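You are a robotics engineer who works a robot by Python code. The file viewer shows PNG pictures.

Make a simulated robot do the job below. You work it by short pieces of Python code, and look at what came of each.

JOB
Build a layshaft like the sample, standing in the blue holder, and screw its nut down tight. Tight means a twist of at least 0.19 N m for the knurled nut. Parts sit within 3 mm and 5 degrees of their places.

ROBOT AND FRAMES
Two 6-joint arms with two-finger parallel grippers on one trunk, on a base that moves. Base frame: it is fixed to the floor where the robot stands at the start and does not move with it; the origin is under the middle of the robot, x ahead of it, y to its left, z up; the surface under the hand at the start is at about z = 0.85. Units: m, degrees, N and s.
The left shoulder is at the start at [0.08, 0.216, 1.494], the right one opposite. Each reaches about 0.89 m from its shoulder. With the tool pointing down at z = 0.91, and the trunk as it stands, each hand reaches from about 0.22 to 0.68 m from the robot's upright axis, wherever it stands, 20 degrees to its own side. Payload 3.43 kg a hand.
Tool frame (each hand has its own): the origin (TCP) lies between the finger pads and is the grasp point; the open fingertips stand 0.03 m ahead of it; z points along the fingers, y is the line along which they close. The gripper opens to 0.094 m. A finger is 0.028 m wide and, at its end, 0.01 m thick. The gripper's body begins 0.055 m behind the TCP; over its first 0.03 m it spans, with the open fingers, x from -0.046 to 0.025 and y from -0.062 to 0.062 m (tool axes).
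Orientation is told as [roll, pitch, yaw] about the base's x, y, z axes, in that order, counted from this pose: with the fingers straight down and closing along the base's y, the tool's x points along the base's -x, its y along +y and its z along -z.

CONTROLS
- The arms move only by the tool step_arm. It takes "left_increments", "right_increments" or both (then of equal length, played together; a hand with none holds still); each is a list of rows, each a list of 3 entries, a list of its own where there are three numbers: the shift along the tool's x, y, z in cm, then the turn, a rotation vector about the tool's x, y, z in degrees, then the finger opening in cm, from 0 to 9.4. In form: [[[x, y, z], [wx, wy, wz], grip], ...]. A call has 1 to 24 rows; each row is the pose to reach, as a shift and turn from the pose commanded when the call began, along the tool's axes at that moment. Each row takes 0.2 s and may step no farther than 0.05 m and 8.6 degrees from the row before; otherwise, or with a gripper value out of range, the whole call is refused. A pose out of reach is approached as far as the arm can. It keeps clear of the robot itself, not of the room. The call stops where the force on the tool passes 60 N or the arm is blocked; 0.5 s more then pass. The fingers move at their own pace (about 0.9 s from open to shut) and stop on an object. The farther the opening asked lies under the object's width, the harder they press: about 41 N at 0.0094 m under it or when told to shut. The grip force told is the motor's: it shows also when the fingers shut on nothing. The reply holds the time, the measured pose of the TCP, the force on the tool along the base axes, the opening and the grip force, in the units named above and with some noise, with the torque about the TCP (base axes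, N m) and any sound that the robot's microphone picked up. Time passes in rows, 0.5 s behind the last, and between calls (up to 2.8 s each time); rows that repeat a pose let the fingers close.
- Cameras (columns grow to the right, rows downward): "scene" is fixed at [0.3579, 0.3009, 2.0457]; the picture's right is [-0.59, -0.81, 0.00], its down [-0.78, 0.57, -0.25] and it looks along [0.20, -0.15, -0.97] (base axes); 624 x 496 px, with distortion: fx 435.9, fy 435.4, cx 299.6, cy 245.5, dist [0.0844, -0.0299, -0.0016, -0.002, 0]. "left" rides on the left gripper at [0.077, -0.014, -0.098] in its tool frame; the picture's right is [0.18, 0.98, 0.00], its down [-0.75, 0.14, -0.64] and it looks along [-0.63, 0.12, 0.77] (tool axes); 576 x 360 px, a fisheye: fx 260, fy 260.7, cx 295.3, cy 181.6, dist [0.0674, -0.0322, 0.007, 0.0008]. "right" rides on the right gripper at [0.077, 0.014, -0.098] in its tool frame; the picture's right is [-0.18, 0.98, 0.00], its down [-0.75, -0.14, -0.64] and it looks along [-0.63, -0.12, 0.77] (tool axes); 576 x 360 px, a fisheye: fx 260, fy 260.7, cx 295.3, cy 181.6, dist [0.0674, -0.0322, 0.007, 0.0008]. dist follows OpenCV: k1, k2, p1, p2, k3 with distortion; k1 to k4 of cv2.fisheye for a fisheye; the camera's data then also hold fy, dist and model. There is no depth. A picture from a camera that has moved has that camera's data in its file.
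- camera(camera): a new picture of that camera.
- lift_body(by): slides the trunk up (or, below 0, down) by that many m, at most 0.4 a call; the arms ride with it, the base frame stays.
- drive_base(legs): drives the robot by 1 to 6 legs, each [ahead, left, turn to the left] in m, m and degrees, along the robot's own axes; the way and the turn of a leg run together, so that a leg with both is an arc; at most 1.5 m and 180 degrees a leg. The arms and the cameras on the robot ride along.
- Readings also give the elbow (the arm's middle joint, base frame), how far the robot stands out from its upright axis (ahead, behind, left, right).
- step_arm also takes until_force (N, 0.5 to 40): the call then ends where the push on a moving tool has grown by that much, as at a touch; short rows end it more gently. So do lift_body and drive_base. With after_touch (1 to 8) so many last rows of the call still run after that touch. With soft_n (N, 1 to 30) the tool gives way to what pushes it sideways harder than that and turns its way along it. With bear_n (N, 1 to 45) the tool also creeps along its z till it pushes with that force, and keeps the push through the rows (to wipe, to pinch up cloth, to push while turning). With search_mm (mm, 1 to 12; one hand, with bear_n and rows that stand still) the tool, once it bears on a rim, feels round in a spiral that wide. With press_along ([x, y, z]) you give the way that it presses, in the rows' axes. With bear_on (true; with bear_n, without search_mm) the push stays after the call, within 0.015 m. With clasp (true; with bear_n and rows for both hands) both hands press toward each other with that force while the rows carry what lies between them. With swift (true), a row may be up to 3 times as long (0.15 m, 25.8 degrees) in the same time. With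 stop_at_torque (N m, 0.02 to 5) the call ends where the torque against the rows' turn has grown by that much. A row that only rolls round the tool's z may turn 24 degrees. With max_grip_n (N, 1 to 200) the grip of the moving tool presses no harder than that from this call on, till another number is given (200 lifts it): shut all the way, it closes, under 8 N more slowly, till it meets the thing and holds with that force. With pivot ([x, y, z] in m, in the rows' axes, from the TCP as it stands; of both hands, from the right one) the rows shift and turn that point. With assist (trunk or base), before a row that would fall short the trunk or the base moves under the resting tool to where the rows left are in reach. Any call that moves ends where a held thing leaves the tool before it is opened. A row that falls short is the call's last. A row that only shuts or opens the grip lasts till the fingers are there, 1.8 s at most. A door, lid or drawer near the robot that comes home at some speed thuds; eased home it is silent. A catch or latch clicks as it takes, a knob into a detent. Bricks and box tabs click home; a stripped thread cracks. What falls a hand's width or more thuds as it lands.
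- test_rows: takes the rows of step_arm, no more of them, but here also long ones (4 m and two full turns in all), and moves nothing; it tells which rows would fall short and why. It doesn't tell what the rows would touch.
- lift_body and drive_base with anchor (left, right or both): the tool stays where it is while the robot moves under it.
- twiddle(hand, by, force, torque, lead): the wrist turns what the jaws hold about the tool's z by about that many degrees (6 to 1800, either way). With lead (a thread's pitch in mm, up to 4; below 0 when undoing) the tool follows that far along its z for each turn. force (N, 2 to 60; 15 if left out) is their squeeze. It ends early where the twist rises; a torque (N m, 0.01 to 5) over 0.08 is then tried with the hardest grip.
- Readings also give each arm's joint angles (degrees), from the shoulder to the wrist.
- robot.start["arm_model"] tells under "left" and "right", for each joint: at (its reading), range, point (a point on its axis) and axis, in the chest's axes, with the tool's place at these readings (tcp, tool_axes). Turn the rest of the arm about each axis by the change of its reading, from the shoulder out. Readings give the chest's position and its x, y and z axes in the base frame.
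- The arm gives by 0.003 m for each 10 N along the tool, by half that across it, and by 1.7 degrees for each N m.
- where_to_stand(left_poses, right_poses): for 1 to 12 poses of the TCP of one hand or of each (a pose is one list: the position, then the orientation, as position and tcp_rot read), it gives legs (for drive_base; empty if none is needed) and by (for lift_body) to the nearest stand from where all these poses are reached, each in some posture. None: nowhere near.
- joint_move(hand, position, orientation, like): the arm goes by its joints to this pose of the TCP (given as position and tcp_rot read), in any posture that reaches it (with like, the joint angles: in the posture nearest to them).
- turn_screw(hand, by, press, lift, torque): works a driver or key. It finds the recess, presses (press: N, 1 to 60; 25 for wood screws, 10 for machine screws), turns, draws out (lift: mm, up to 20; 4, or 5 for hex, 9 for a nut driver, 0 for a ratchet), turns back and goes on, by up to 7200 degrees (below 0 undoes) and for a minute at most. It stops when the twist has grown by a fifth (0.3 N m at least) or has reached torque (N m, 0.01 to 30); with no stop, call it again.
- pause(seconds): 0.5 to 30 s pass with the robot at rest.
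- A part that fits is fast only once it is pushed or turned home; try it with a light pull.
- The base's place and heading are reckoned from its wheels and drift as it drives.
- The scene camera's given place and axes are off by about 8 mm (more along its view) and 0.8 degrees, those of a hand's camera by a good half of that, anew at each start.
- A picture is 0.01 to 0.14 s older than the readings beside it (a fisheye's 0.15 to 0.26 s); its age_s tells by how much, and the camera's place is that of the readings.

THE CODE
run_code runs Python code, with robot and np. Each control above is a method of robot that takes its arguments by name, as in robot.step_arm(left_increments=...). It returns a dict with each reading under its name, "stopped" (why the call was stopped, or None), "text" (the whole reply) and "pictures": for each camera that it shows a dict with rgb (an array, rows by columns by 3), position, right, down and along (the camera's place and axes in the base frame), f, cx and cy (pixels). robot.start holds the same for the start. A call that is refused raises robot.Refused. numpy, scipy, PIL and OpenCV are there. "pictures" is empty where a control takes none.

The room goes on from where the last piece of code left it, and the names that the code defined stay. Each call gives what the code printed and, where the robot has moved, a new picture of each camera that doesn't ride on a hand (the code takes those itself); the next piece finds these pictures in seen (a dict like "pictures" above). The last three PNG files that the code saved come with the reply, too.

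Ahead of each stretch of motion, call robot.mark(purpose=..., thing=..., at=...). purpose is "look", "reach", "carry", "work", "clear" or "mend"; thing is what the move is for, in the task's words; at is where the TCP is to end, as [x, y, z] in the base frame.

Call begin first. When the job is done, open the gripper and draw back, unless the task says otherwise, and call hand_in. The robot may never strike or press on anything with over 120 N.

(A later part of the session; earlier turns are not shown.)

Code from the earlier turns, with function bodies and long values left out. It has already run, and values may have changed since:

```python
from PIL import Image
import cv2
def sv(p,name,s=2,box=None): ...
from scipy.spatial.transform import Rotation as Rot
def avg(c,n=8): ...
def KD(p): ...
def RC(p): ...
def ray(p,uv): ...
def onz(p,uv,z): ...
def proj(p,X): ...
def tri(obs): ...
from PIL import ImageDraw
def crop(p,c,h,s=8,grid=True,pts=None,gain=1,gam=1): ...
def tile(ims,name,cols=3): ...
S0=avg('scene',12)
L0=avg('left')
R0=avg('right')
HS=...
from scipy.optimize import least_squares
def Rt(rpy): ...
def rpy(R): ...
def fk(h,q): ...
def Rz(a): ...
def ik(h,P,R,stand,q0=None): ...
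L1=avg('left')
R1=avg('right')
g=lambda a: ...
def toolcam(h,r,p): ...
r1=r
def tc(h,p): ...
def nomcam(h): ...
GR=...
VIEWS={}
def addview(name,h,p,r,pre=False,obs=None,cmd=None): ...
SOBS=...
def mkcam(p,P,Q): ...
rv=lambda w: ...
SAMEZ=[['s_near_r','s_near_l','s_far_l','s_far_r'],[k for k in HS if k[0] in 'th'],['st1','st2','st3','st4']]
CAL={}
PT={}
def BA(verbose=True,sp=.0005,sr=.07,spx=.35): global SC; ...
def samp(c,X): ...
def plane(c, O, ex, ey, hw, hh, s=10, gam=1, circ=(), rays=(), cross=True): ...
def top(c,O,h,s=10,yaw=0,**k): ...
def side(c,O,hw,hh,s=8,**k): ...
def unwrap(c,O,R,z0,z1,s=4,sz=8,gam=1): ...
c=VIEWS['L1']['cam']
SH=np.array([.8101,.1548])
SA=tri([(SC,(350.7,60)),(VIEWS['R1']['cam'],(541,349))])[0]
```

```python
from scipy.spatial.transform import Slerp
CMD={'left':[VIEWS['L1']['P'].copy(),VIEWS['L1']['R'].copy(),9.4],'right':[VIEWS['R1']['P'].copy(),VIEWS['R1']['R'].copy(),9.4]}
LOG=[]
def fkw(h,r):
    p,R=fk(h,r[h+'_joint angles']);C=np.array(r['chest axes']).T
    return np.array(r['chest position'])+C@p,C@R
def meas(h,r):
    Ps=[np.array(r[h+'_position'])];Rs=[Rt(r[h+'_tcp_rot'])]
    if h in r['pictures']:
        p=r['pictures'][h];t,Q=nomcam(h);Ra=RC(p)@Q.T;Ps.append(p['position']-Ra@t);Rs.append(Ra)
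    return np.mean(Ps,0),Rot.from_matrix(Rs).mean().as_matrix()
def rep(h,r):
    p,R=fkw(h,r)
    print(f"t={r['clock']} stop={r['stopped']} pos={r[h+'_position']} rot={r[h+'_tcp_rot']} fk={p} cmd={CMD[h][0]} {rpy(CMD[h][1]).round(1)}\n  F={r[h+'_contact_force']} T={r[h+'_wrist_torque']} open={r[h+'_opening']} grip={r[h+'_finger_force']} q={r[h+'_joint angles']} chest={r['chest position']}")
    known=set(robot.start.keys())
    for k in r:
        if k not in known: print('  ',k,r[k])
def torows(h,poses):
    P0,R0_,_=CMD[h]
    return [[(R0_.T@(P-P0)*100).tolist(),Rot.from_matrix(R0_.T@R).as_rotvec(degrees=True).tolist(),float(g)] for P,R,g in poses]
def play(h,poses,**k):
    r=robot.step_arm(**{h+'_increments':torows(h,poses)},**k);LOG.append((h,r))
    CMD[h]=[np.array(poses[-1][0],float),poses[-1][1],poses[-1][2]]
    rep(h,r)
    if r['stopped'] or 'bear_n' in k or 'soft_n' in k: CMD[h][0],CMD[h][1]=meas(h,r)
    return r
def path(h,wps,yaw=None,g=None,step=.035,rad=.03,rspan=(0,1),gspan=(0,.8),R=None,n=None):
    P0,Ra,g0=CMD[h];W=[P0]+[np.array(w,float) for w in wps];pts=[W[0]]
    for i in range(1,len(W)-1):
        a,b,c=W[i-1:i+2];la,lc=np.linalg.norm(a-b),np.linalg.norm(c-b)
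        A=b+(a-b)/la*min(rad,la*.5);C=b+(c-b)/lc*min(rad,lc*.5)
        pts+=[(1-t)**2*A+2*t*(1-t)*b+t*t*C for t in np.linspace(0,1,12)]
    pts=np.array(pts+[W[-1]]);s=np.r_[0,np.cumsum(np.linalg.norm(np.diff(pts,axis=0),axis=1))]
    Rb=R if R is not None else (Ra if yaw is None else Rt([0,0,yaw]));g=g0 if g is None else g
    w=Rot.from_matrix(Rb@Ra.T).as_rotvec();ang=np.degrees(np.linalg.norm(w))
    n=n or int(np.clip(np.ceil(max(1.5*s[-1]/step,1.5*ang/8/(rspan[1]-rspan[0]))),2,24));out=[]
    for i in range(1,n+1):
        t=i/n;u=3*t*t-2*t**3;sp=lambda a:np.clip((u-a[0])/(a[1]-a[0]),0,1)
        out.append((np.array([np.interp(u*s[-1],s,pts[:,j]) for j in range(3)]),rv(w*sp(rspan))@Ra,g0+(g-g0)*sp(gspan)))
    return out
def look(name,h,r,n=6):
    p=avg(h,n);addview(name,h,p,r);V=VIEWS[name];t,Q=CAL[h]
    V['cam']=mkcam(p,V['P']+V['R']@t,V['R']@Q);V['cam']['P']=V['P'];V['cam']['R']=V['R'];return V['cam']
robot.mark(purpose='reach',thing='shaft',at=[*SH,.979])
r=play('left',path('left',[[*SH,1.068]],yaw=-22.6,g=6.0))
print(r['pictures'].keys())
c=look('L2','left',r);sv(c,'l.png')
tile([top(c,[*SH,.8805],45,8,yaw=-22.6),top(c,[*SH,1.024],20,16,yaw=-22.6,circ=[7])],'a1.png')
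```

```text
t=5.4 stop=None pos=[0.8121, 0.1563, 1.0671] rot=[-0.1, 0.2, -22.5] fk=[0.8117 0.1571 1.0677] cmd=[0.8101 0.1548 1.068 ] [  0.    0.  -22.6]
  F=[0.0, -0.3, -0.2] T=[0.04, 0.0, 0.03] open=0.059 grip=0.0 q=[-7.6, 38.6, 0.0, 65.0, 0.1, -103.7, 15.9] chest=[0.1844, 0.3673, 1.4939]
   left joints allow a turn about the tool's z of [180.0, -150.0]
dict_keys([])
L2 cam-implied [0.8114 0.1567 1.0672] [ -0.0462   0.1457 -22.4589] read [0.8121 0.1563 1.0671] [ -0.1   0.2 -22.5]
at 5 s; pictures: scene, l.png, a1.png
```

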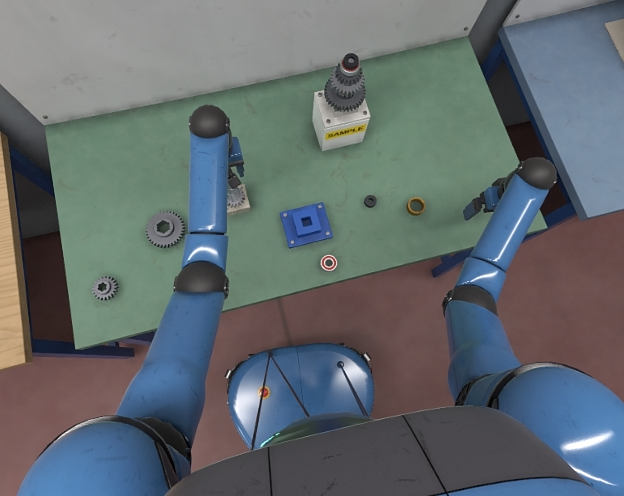

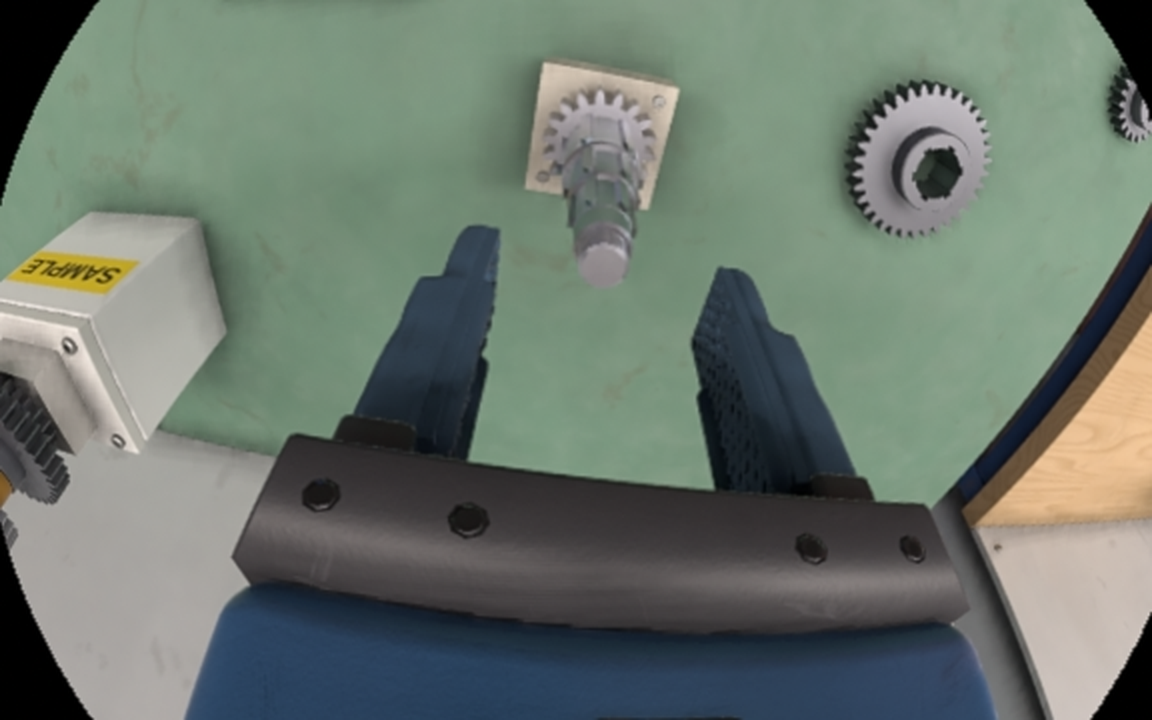

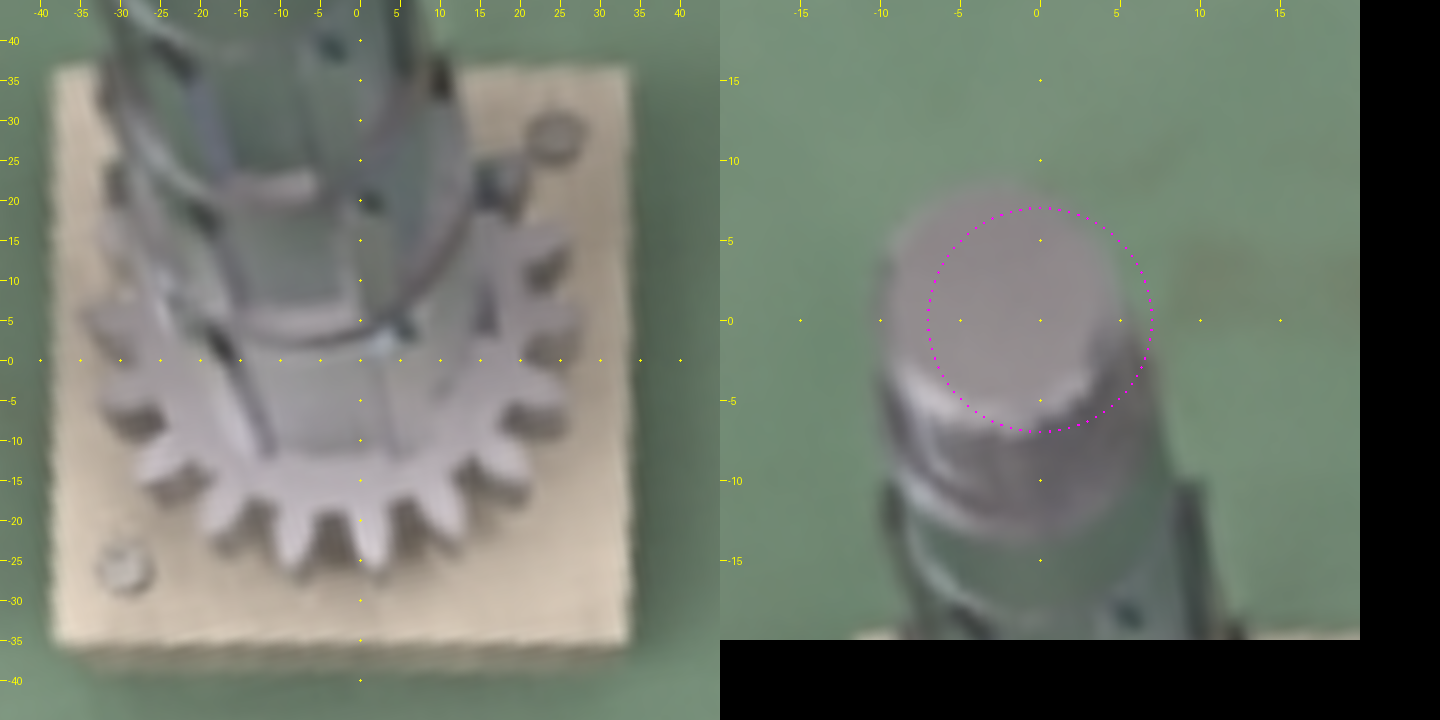

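```python
def tp(c,O,yaw,a,b):
    X=np.array(O)+Rz(yaw)@np.array([b,-a,0])/1000;return tuple(proj(c,X))
O=[*SH,.8805]
VIEWS['L2']['obs']={'st4':tp(c,O,-22.6,-38.4,-35.5),'st3':tp(c,O,-22.6,33.9,-35.3),'st2':tp(c,O,-22.6,33.9,37),'st1':tp(c,O,-22.6,-38.4,36.7),'stop':tp(c,[*SH,1.024],-22.6,-2.6,1.4)}
SOBS['st2']=(243.8,183.5)
# the poses right after the drive were read while the base settled: redo them from joints and the settled chest
for nm,h in(('L1','left'),('R1','right')):
    rr=dict(r1);rr['chest position']=r['chest position'];rr['chest axes']=r['chest axes']
    p_,R_=fkw(h,rr);print(nm,p_,rpy(R_),VIEWS[nm]['P'],fkw(h,r1)[0])
print(r['right_position'],r['right_tcp_rot'],r['chest axes'])
cR=look('R2','right',r)
print(cv2.phaseCorrelate(g(R1['rgb'])[100:170,480:550].astype(float),g(cR['rgb'])[100:170,480:550].astype(float)))
tile([top(c,[.8595,.3645,.877],35,10),crop(c,(55,165),(62,70),6)],'a1.png')
tile([crop(L1,(40,200),(40,55),7),crop(cR,(522,270),(50,60),7)],'a2.png')
```

```text
L1 [0.8459 0.356  1.0796] [  0.0049  -0.0007 -30.722 ] [0.8445 0.3536 1.0815] [0.845  0.353  1.0808]
R1 [ 0.3467 -0.3307  0.9988] [ -0.0009  -0.0065 -30.7235] [ 0.3452 -0.3324  0.9984] [ 0.3455 -0.3332  0.998 ]
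[0.3476, -0.3303, 0.9987] [-0.1, -0.1, -30.8] [[0.8597, -0.5109, -0.0003], [0.5109, 0.8597, 0.0001], [0.0002, -0.0002, 1.0]]
R2 cam-implied [ 0.3466 -0.3302  0.9996] [  0.0109   0.0818 -30.8569] read [ 0.3476 -0.3303  0.9987] [ -0.1  -0.1 -30.8]
((0.5844670602296134, 0.3159171270886887), 0.9107761396385647)
at 5 s; pictures: a1.png, a2.png
```

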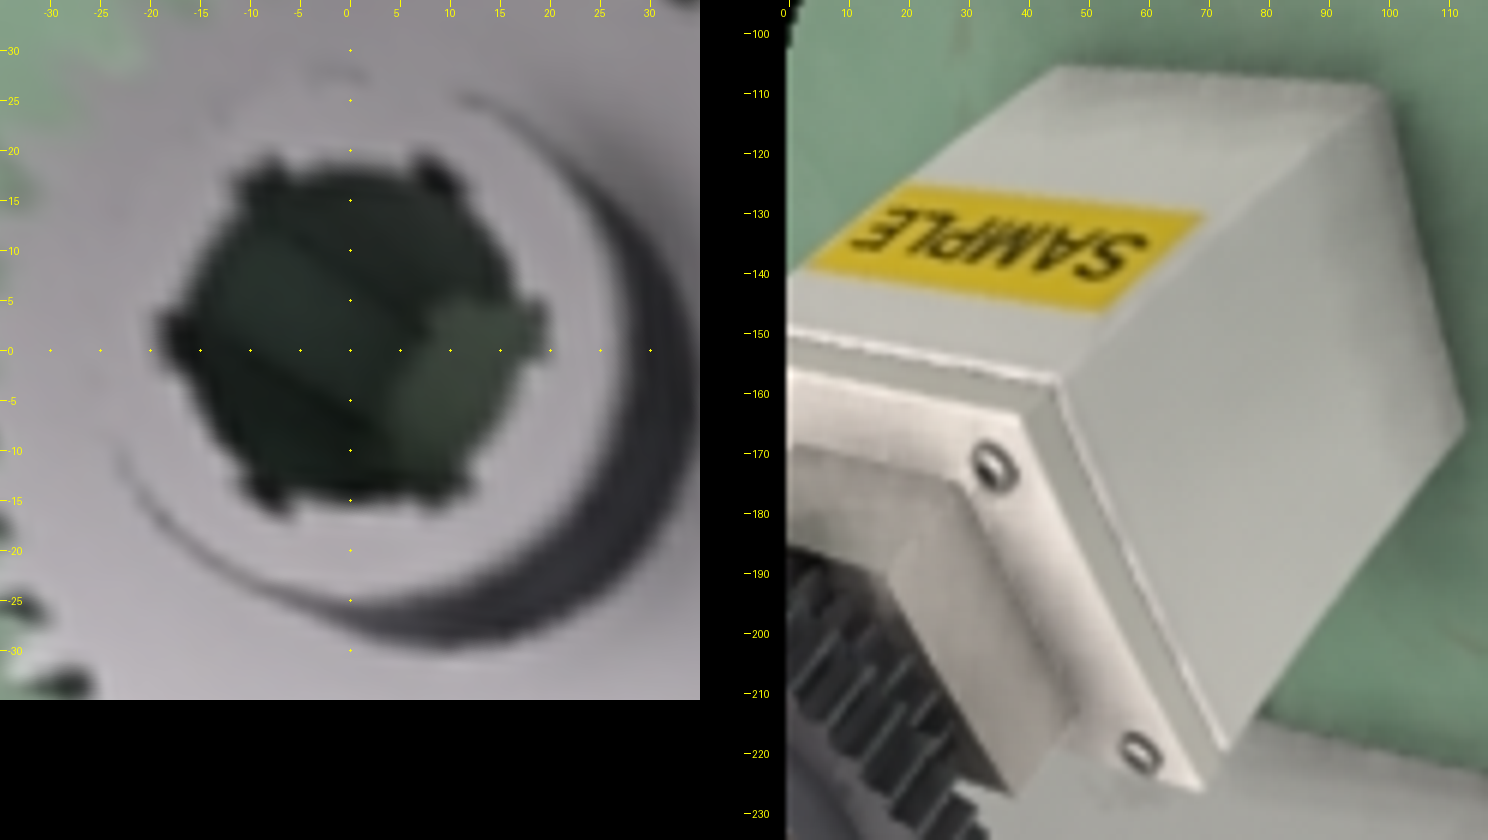

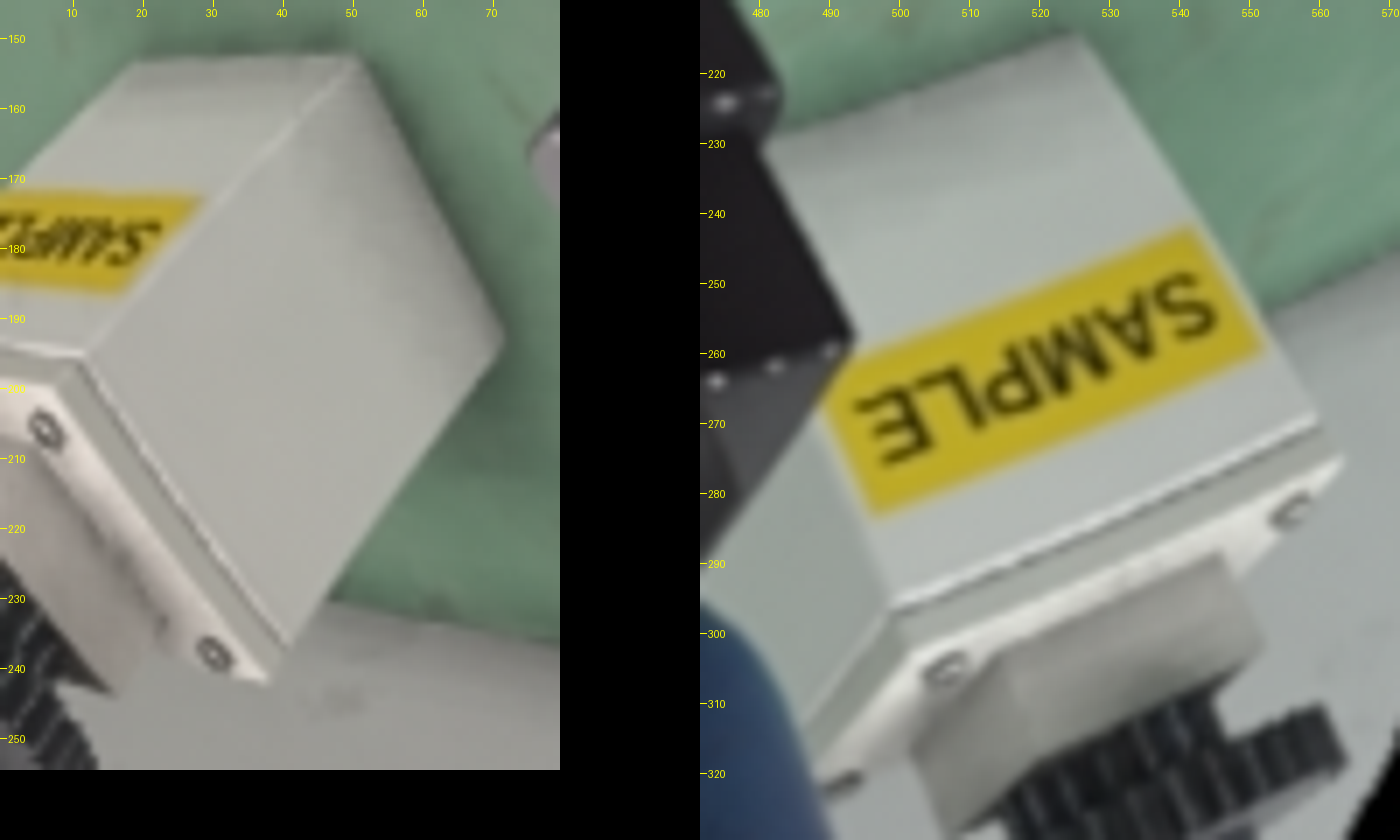

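```python
import inspect
VIEWS['L2']['obs']|={'big':tp(c,[.8595,.3645,.877],0,.4,1.4),'sa_nl':(34,172.1),'sa_fl':(58.3,219.8),'lab_bl':(70,130.2),'lab_tl':(52.3,146.5),'lab_br':(19,125),'lab_tr':(1.2,138.7)}
VIEWS['L1']['obs']|={'big':tp(VIEWS['L1']['cam'],[.8579,.3624,.877],0,.45,1.7),'sa_nl':(6.2,206),'sa_fl':(30.2,238.2),'lab_bl':(29.3,173),'lab_tl':(17,186.3)}
VIEWS['R2']['obs']={'ring':(432.9,133.5),'nut':(511.7,144.2),'sa_nl':(555.8,282.8),'sa_nr':(506.6,305),'lab_bl':(541.7,241.2),'lab_tl':(552.4,259.5),'lab_tr':(496.2,283.6)}
VIEWS['R1']['obs']={}
VIEWS['R0']['obs']|={'sa_nl':(549.6,287),'sa_nr':(518,292.8),'lab_bl':(547.4,264),'lab_br':(511.5,266.5)}
SOBS|={'sa_nl':(327.8,120.8),'sa_fl':(319.7,94.2),'sa_nr':(364.5,112.3)}
VIEWS['L1']['k']=4
SAMEZ.append(['sa_nl','sa_fl','sa_nr'])
def BA(verbose=True,sp=.0004,sr=.06,spx=.35,show=None):
    global SC
    cnt={}
    for V in VIEWS.values():
        for k in V['obs']: cnt[k]=cnt.get(k,0)+1
    for k in SOBS: cnt[k]=cnt.get(k,0)+1
    names=[k for k in cnt if cnt[k]>1];vn=[k for k in VIEWS if VIEWS[k]['obs']]
    X0=[PT[k] if k in PT else tri([(V['cam'],V['obs'][k]) for V in VIEWS.values() if k in V['obs']]+([(SC,SOBS[k])] if k in SOBS else []))[0] for k in names]
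    g0=np.array([.014,.047,.03,.025,-.066,.024,.044]);gs=np.array([.0005,.0005,.0007,.001,.01,.01,.01])
    x0=np.r_[np.zeros(21),g0,np.zeros(6*len(vn)),np.ravel(X0)];kk=np.array([VIEWS[k].get('k',1) for k in vn])[:,None]
    def unpack(x):
        cal={}
        for i,h in enumerate(['left','right']):
            t,Q=nomcam(h);cal[h]=(t+x[6*i:6*i+3],rv(x[6*i+3:6*i+6])@Q)
        od=x[18:21];g=x[21:28];vp=x[28:28+6*len(vn)].reshape(-1,6);X=dict(zip(names,x[28+6*len(vn):].reshape(-1,3)))
        Ro=rv([0,0,od[2]]);to=np.r_[od[:2],0]
        sc=mkcam(S0,Ro@(S0['position']+x[12:15])+to,Ro@rv(x[15:18])@RC(S0));cams={}
        for k,d in zip(vn,vp):
            V=VIEWS[k];P=V['P']+d[:3];R=rv(d[3:])@V['R']
            if V['pre']:P=Ro@P+to;R=Ro@R
            t,Q=cal[V['h']];cams[k]=mkcam(V['p'],P+R@t,R@Q);cams[k]['P']=P;cams[k]['R']=R
        return cal,od,g,vp,X,sc,cams
    def f(x,rep=False):
        cal,od,g,vp,X,sc,cams=unpack(x);e=[]
        for i in (0,6): e+=[x[i:i+3]/.003,x[i+3:i+6]/np.radians(.3)]
        e+=[x[12:15]/.007,x[15:18]/np.radians(.6),od/[.006,.006,.012],(g-g0)/gs,(vp/kk/([sp]*3+[np.radians(sr)]*3)).ravel()]
        for h in cal:
            c=mkcam(L0,*cal[h])
            a=proj(c,[[s[0]*g[0],s[1]*g[1],g[2]] for s,_ in GR[h]['tips']]+[[g[3],y,g[4]] for y in(-g[6],-g[5],g[5],g[6])])-np.array([u for _,u in GR[h]['tips']]+GR[h]['scr'])
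            e.append(a.ravel()/.4)
            if rep:print(h,a.std().round(2))
        for k in vn:
            ks=[n for n in VIEWS[k]['obs'] if n in X]
            if not ks: continue
            a=proj(cams[k],[X[n] for n in ks]).reshape(-1,2)-[VIEWS[k]['obs'][n] for n in ks];e.append(a.ravel()/spx)
            if rep:print(k,'rms',a.std().round(2),{n:b.round(1).tolist() for n,b in zip(ks,a) if abs(b).max()>.6},(vp[vn.index(k)][:3]*1000).round(1))
        ks=[n for n in SOBS if n in X];a=proj(sc,[X[n] for n in ks])-[SOBS[n] for n in ks];e.append(a.ravel()/spx)
        if rep:print('S',a.std().round(2),{n:b.round(1).tolist() for n,b in zip(ks,a) if abs(b).max()>.6})
        for G in SAMEZ:
            z=np.array([X[n][2] for n in G if n in X])
            if len(z)>1:e.append((z-z.mean())/.0002)
        return np.concatenate(e)
    s=least_squares(f,x0,x_scale=.001,loss='soft_l1',f_scale=2,max_nfev=12)
    cal,od,g,vp,X,SC,cams=unpack(s.x);CAL.update(cal);PT.update(X)
    for k in vn:VIEWS[k]['cam']=cams[k]
    if verbose:
        f(s.x,True);sd=np.sqrt(np.diag(np.linalg.inv(s.jac.T@s.jac)))
        for i in(0,6):print('cam',(s.x[i:i+3]*1000).round(1),np.degrees(s.x[i+3:i+6]).round(2),'sd',(sd[i:i+3]*1000).round(1),np.degrees(sd[i+3:i+6]).round(2))
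        print('od',od,'g',g)
        for k,d in zip(names,sd[28+6*len(vn):].reshape(-1,3)):
            if show is None or any(k.startswith(a) for a in show):print(k,X[k],(d*1000).round(1))
BA()
print(np.mean([PT['st%d'%i] for i in(1,2,3,4)],0),np.mean([PT[k] for k in HS if k[0]=='h'],0),np.mean([PT[k] for k in HS if k[0]=='t'],0),VIEWS['L2']['cam']['P'])
```

```text
left 1.76
right 1.03
L0 rms 0.28 {'t_near_l': [0.7, 0.1]} [ 0.5  0.9 -0.4]
R0 rms 4.27 {'ring': [0.1, 0.7], 'nut': [-0.0, 0.9], 'lab_bl': [-4.7, -12.9], 'lab_br': [0.9, -8.4]} [-0.2  0.5 -0.1]
L1 rms 0.6 {'st4': [1.0, -0.4], 'st3': [0.9, -0.1], 'stop': [1.1, 0.1], 'st1': [0.9, -0.4], 'lab_bl': [-1.3, 2.2]} [ 0.7  0.5 -0.9]
L2 rms 1.92 {'st3': [0.7, -0.2], 'st2': [1.1, 0.6], 'lab_bl': [0.3, 2.7], 'lab_br': [-1.6, 9.0]} [-0.4 -0.7 -0.7]
R2 rms 1.77 {'ring': [-0.7, -0.1], 'nut': [-0.8, -0.2], 'lab_bl': [6.2, 2.9]} [ 0.  -1.3  0.7]
S 0.61 {'ring': [0.7, 1.8], 'nut': [0.7, 0.7], 'big': [-1.0, -0.8], 'mid': [-1.0, -0.6], 'st1': [0.0, -1.1], 'stop': [-0.3, -0.8], 'st2': [0.5, -0.7], 'sa_nl': [1.1, -0.1], 'sa_fl': [1.2, -0.6], 'sa_nr': [1.4, 0.0]}
cam [ 0.1 -4.5 -0.2] [ 0.03  0.02 -0.03] sd [1.  0.6 1.5] [0.13 0.18 0.15]
cam [0.1 3.4 0.3] [-0.02 -0.03  0.02] sd [1.  0.5 1.5] [0.13 0.18 0.14]
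od [-0.0067 -0.008  -0.0066] g [ 0.014   0.0485  0.0304  0.0232 -0.0647  0.0223  0.0403]
s_near_r [0.572  0.0048 0.8651] [1.4 1.4 2.1]
s_near_l [0.6118 0.1    0.8651] [1.3 1.1 2.1]
s_far_l [0.6888 0.0678 0.865 ] [1.3 1.1 2.1]
t_near_r [0.5865 0.0192 0.8895] [1.3 1.3 2. ]
t_near_l [0.6125 0.0802 0.8895] [1.3 1.2 2. ]
t_far_l [0.6746 0.054  0.8894] [1.3 1.1 2. ]
t_far_r [ 0.6487 -0.0078  0.8895] [1.3 1.3 2. ]
h_near_r [0.6137 0.0295 0.8895] [1.3 1.2 2. ]
h_near_l [0.6239 0.0532 0.8894] [1.3 1.1 2. ]
h_far_l [0.6468 0.043  0.8894] [1.3 1.1 2. ]
h_far_r [0.6368 0.0189 0.8895] [1.4 1.2 2. ]
mid [0.69   0.3704 0.875 ] [3.8 1.9 6.6]
ring [ 0.4827 -0.2487  0.8662] [1.5 1.2 2.1]
nut [ 0.5757 -0.1565  0.8616] [1.6 1.4 2.1]
sa_nl [ 0.7946 -0.1597  0.9937] [1.4 1.4 1.9]
sa_nr [ 0.7553 -0.2549  0.9937] [1.9 1.4 1.9]
lab_bl [ 0.7876 -0.1389  0.9278] [2.6 5.9 5. ]
lab_br [ 0.7491 -0.2406  0.9396] [13.5  2.4 11. ]
big [0.8588 0.3633 0.8796] [1.5 1.2 2.5]
st4 [0.7908 0.2036 0.8794] [1.3 0.8 2.5]
st3 [0.763  0.1366 0.8794] [1.2 1.  2.5]
stop [0.8111 0.155  1.0237] [1.3 0.7 2. ]
st1 [0.8578 0.1758 0.8797] [1.5 0.9 2.6]
sa_fl [ 0.8718 -0.1913  0.9939] [1.6 1.9 1.9]
lab_tl [ 0.786  -0.1469  0.9572] [1.5 1.5 2. ]
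st2 [0.8389 0.1044 0.8574] [ 5.5  3.  15. ]
lab_tr [ 0.739  -0.2574  0.9581] [1.7 1.4 2. ]
[0.8126 0.1551 0.874 ] [0.6303 0.0362 0.8894] [0.6306 0.0364 0.8895] [0.8113 0.1558 1.0665]
at 5 s; pictures: none, as the robot has not moved
```

```python
o=VIEWS['R0']['obs'];o['lab_tl']=o.pop('lab_bl');o['lab_tr']=o.pop('lab_br')
import scipy.optimize as so
def least_squares(f,x0,**k):
    if k.get('max_nfev')==12:
        x=x0.copy()
        for it in range(4):
            e=f(x);J=np.stack([(f(x+1e-6*np.eye(len(x))[i])-e)/1e-6 for i in range(len(x))],1)
            w=np.ones(len(e)) if it<2 else (1+(e/2)**2)**-.25
            J=J*w[:,None];x=x-np.linalg.lstsq(J,e*w,rcond=None)[0]
        return so.OptimizeResult(x=x,jac=J)
    return so.least_squares(f,x0,**k)
BA()
print(np.mean([PT['st%d'%i] for i in(1,2,3,4)],0),np.mean([PT[k] for k in HS if k[0]=='h'],0),np.mean([PT[k] for k in HS if k[0]=='t'],0),VIEWS['L2']['cam']['P'])
```

```text
left 0.16
right 0.18
L0 rms 0.16 {} [ 0.  -0.1  0.1]
R0 rms 0.12 {} [-0.   0.1 -0.1]
L1 rms 0.14 {} [ 1.3  0.8 -0.2]
L2 rms 0.1 {} [-0.1  0.1 -0.1]
R2 rms 0.15 {} [ 0.1 -0.2  0.1]
S 0.18 {}
cam [-1.6 -2.6  2.1] [0.24 0.1  0.03] sd [0.7 0.3 1.2] [0.08 0.15 0.1 ]
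cam [-1.3  2.3  2.8] [-0.23 -0.25  0.05] sd [0.7 0.3 1.2] [0.09 0.15 0.1 ]
od [-0.006  -0.0029 -0.0117] g [ 0.0137  0.0475  0.0298  0.0243 -0.0641  0.0214  0.0389]
s_near_r [0.5733 0.006  0.8645] [1.1 1.1 1.7]
s_near_l [0.6134 0.1011 0.8645] [1.  0.8 1.7]
s_far_l [0.6903 0.0689 0.8645] [1.  0.9 1.7]
t_near_r [0.5879 0.0204 0.8888] [1.  1.  1.6]
t_near_l [0.614  0.0813 0.8888] [1.  0.9 1.6]
t_far_l [0.6762 0.0551 0.8888] [1.  0.9 1.6]
t_far_r [ 0.6503 -0.0068  0.8889] [1.  1.  1.6]
h_near_r [0.6152 0.0305 0.8888] [1.  1.  1.6]
h_near_l [0.6254 0.0544 0.8888] [1.  0.9 1.6]
h_far_l [0.6482 0.0442 0.8888] [1.  0.9 1.6]
h_far_r [0.6383 0.02   0.8888] [1.1 1.  1.6]
mid [0.6916 0.3716 0.875 ] [2.1 1.1 4. ]
ring [ 0.4834 -0.2488  0.8664] [1.1 0.8 1.6]
nut [ 0.5765 -0.1564  0.8615] [1.2 0.9 1.6]
sa_nl [ 0.7965 -0.1595  0.9928] [1.1 1.  1.5]
sa_nr [ 0.757  -0.2551  0.9928] [1.3 0.9 1.5]
lab_tl [ 0.7877 -0.1471  0.9558] [1.1 1.  1.5]
lab_tr [ 0.7402 -0.2576  0.9569] [1.2 0.9 1.5]
big [0.8604 0.3634 0.8786] [1.2 0.9 2. ]
st4 [0.7921 0.2042 0.8803] [0.9 0.6 1.7]
st3 [0.7643 0.1374 0.8803] [0.9 0.6 1.7]
stop [0.8121 0.1568 1.024 ] [0.9 0.5 1.5]
st1 [0.8587 0.1765 0.8803] [1.1 0.6 1.7]
sa_fl [ 0.8735 -0.1915  0.9929] [1.2 1.3 1.5]
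lab_bl [ 0.7876 -0.1471  0.9171] [1.1 1.1 1.6]
st2 [0.8312 0.1096 0.8803] [1.1 0.7 1.7]
[0.8116 0.157  0.8803] [0.6318 0.0373 0.8888] [0.6321 0.0375 0.8888] [0.8117 0.1566 1.067 ]
at 5 s; pictures: none, as the robot has not moved
```

```python
c=VIEWS['L2']['cam'];CMD['left'][0]=c['P'].copy();CMD['left'][1]=c['R'].copy()
c=VIEWS['R2']['cam'];CMD['right'][0]=c['P'].copy();CMD['right'][1]=c['R'].copy()
SH=np.array([.8118,.1569])
robot.mark(purpose='reach',thing='shaft',at=[*SH,.981])
ps=path('left',[[*SH,.981]],yaw=-22.6,g=4.5,step=.025)
P,R,_=ps[-1];ps+=[(P,R,1.8)]
r=play('left',ps);print(r['text'])
c=look('L3','left',r);sv(c,'l.png')
tile([top(c,[*SH,.8803],45,8,yaw=-22.6),side(c,[*SH,.97],35,60,7)],'a1.png')
```

```text
t=7.5 stop=None pos=[0.8123, 0.1577, 0.9805] rot=[-0.2, 0.0, -22.5] fk=[0.8122 0.1578 0.9807] cmd=[0.8118 0.1569 0.981 ] [  0.    0.  -22.6]
  F=[0.5, 1.7, 0.2] T=[-0.09, 0.05, -0.04] open=0.0308 grip=41.3 q=[-7.6, 38.8, 0.0, 49.0, 0.0, -87.7, 15.8] chest=[0.1845, 0.3678, 1.4939]
   left joints allow a turn about the tool's z of [180.0, -150.0]
clock: 7.5
left_position: [0.8123, 0.1577, 0.9805]
left_tcp_rot: [-0.2, 0.0, -22.5]
left_contact_force: [0.5, 1.7, 0.2]
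left_wrist_torque: [-0.09, 0.05, -0.04]
left_opening: 0.0308
left_finger_force: 41.3
left_joint angles: [-7.6, 38.8, 0.0, 49.0, 0.0, -87.7, 15.8]
left_elbow: [0.5653, 0.3518, 1.2354]
right_position: [0.3478, -0.3299, 0.9989]
right_tcp_rot: [-0.1, -0.1, -30.8]
right_contact_force: [0.2, -0.2, -0.1]
right_wrist_torque: [0.01, 0.01, -0.01]
right_opening: 0.094
right_finger_force: 0.1
right_joint angles: [35.9, 26.5, 0.0, 73.3, 0.0, -99.8, -35.9]
right_elbow: [0.2206, -0.0382, 1.1871]
left joints allow a turn about the tool's z of: [180.0, -150.0]
trunk travel left (down, up): [-0.826, 0.014]
robot x, y, heading: [0.1846, 0.3664, -31.0]
stands out: [0.695, 0.36, 0.369, 0.579]
chest position: [0.1845, 0.3678, 1.4939]
chest axes: [[0.8598, -0.5107, -0.0002], [0.5107, 0.8598, -0.0002], [0.0003, 0.0001, 1.0]]
L3 cam-implied [0.8118 0.1574 0.9802] [ -0.1619   0.0212 -22.4002] read [0.8123 0.1577 0.9805] [ -0.2   0.  -22.5]
at 8 s; pictures: scene, l.png, a1.png
```

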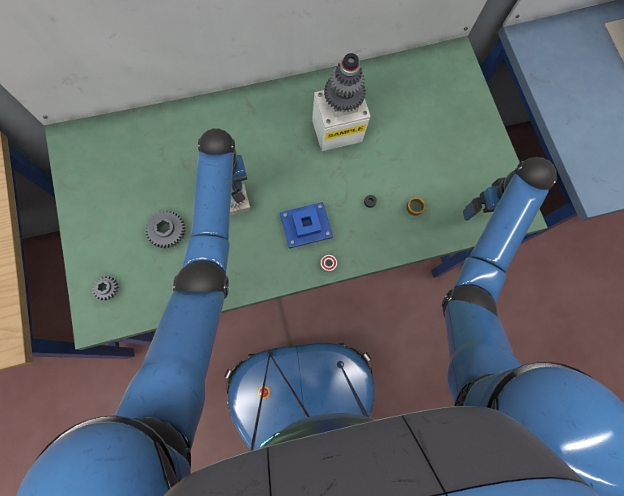

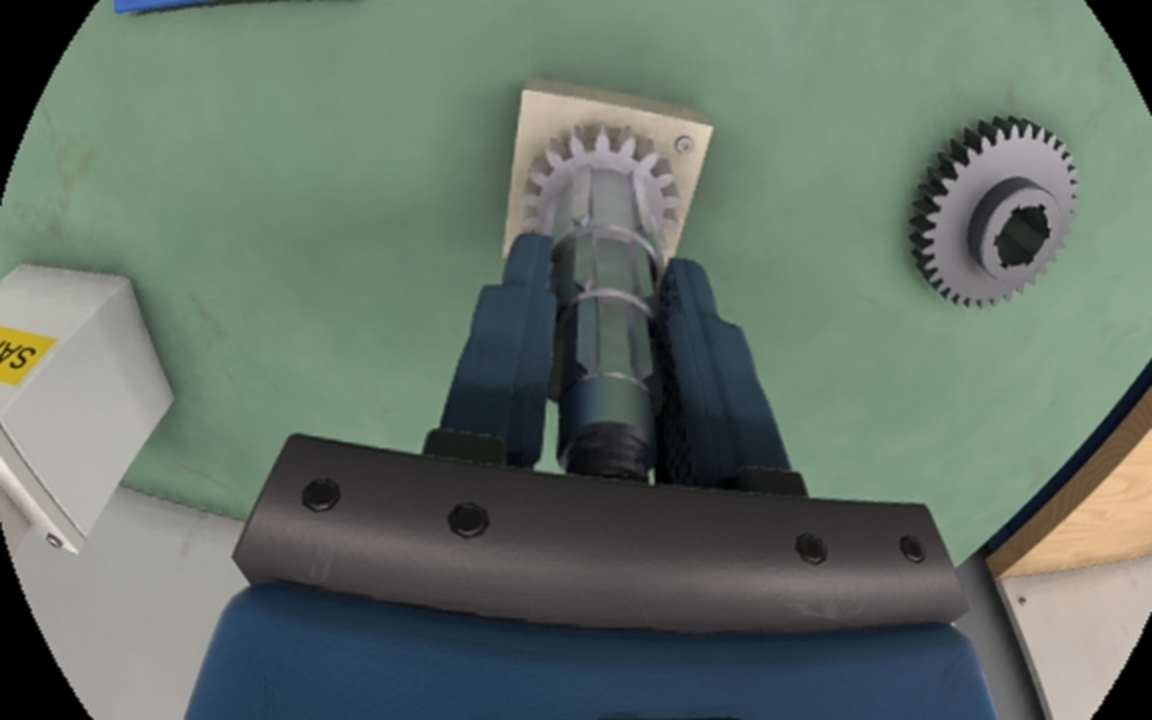

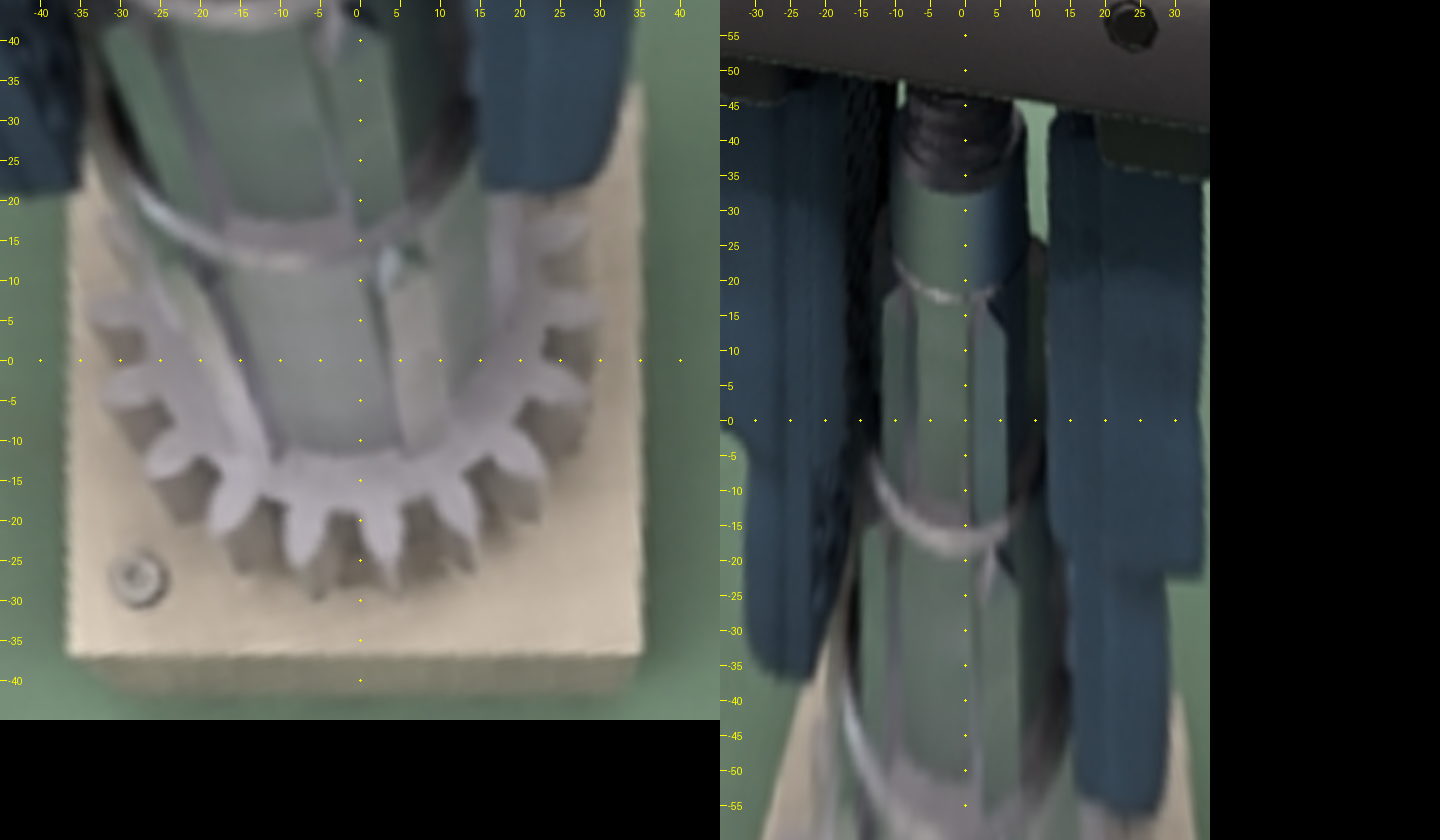

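```python
O=[*SH,.8803]
VIEWS['L3']['obs']={'st4':tp(c,O,-22.6,-36.6,-36.9),'st3':tp(c,O,-22.6,35.4,-36.7)}
HO=np.array([.632,.0374])
robot.mark(purpose='carry',thing='shaft',at=[*HO,.9895])
ps=path('left',[[*SH,1.05],[*HO,1.05],[*HO,1.03]],yaw=-22.7,rad=.03,n=18)
r=play('left',ps)
c=look('L4','left',r);sv(c,'l.png')
tile([top(c,[*HO,.8888],45,8,yaw=-22.7),top(c,[*HO,.8645],70,6,yaw=-22.7)],'a1.png')
```

```text
t=12.0 stop=None pos=[0.6325, 0.0371, 1.0298] rot=[-0.1, 0.0, -22.5] fk=[0.6312 0.0352 1.0308] cmd=[0.632  0.0374 1.03  ] [  0.    0.  -22.7]
  F=[0.1, -0.4, -12.2] T=[0.01, 0.01, 0.0] open=0.0308 grip=40.9 q=[-29.9, 32.5, 0.0, 69.2, 0.0, -101.6, 38.1] chest=[0.1856, 0.3648, 1.4939]
   left joints allow a turn about the tool's z of [210.0, -130.0]
L4 cam-implied [0.6314 0.0377 1.0301] [ -0.0595   0.0006 -22.3981] read [0.6325 0.0371 1.0298] [ -0.1   0.  -22.5]
at 12 s; pictures: scene, l.png, a1.png
```

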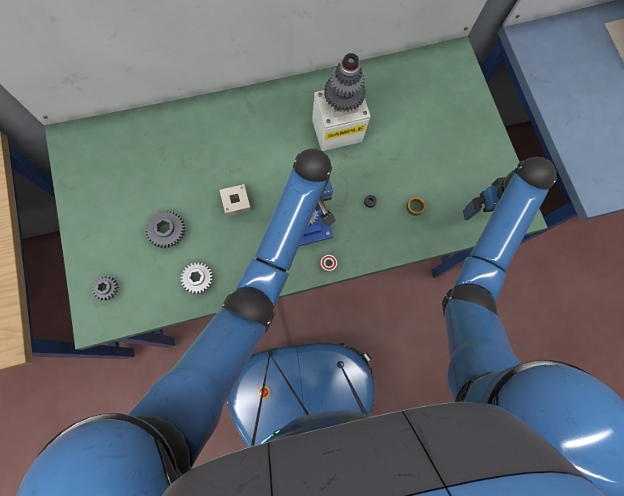

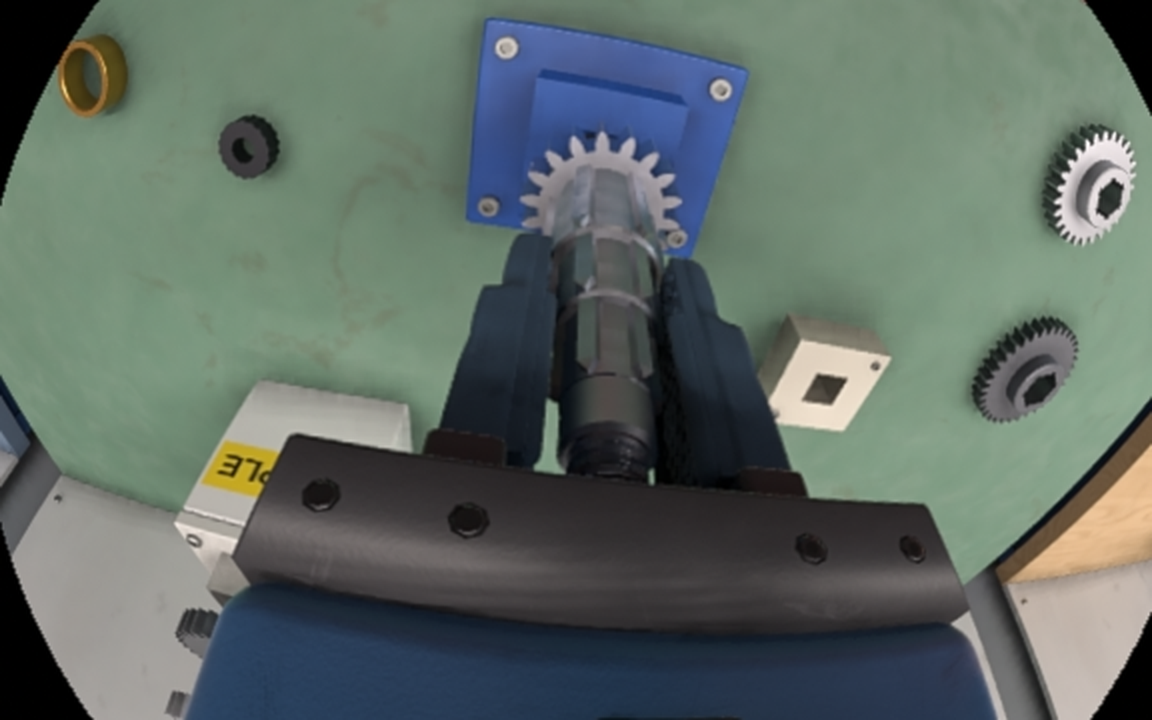

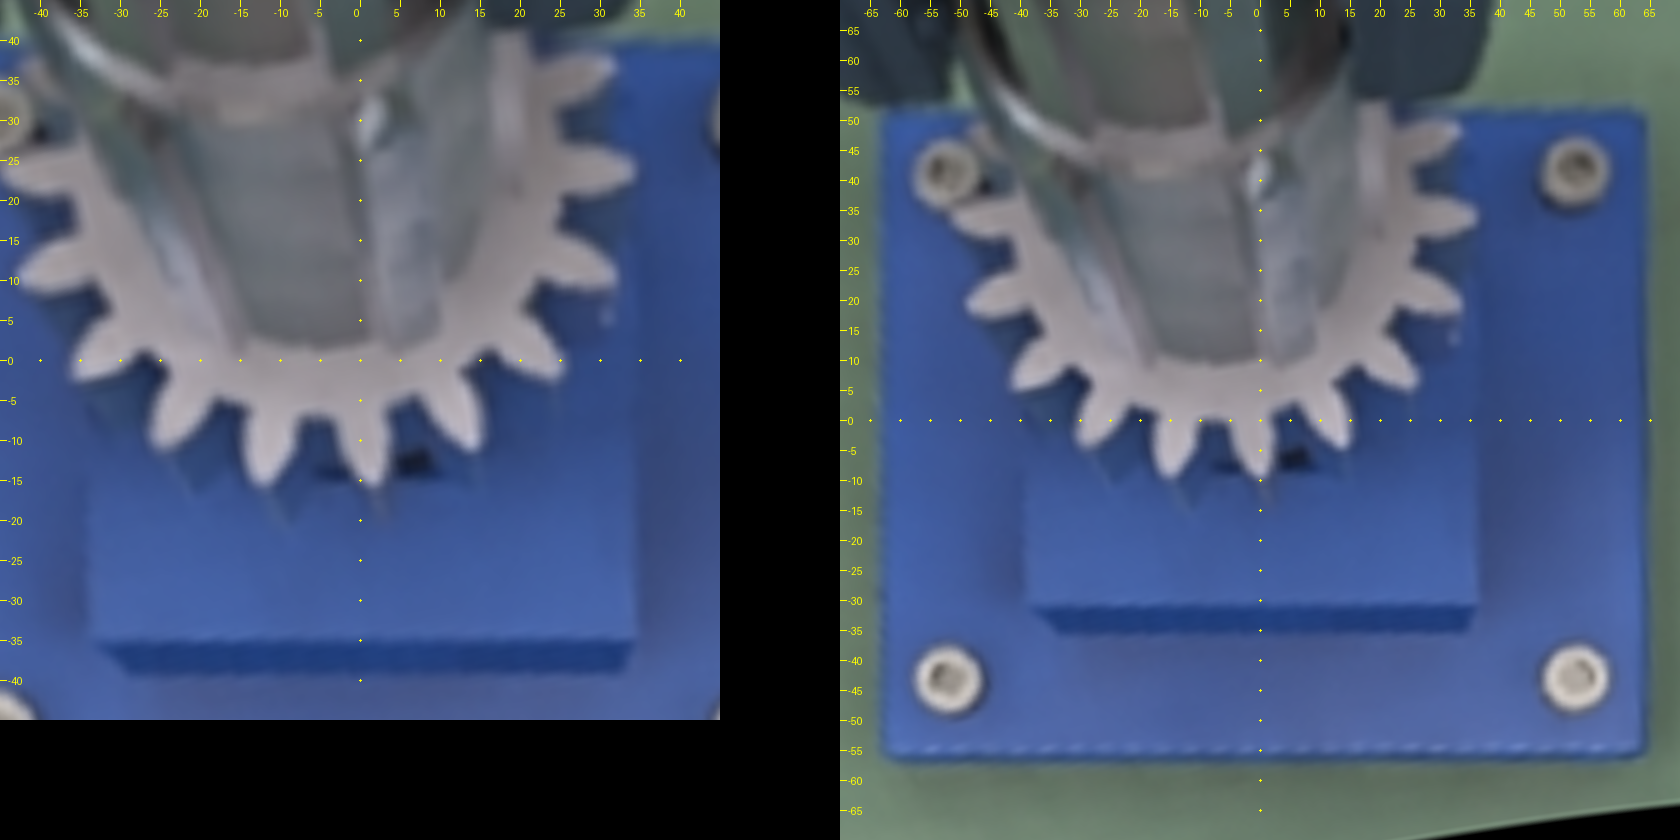

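```python
O=[*HO,.8645];O2=[*HO,.8888]
VIEWS['L4']['obs']={'s_near_l':tp(c,O,-22.7,-51.9,-43.2),'s_near_r':tp(c,O,-22.7,52.6,-42.9),'s_far_r':tp(c,O,-22.7,52.5,41.8),'s_far_l':tp(c,O,-22.7,-52.2,41.4),
 't_near_l':tp(c,O2,-22.7,-33.8,-35),'t_near_r':tp(c,O2,-22.7,34.6,-34.8)}
SOBS['s_far_r']=(319.4,205.7);VIEWS['L1']['obs']['s_far_r']=(30.3,67.8)
c3=VIEWS['L3']['cam']
tile([top(c,PT['ring'],30,8),top(c,PT['nut'],20,12,gam=.6),top(c,PT['mid'],30,8),top(c,PT['big'],30,8),top(c3,PT['big'],30,8),top(c,[*SH,.8803],48,5,yaw=-22.6)],'a1.png')
```

```text
at 12 s; pictures: a1.png
```

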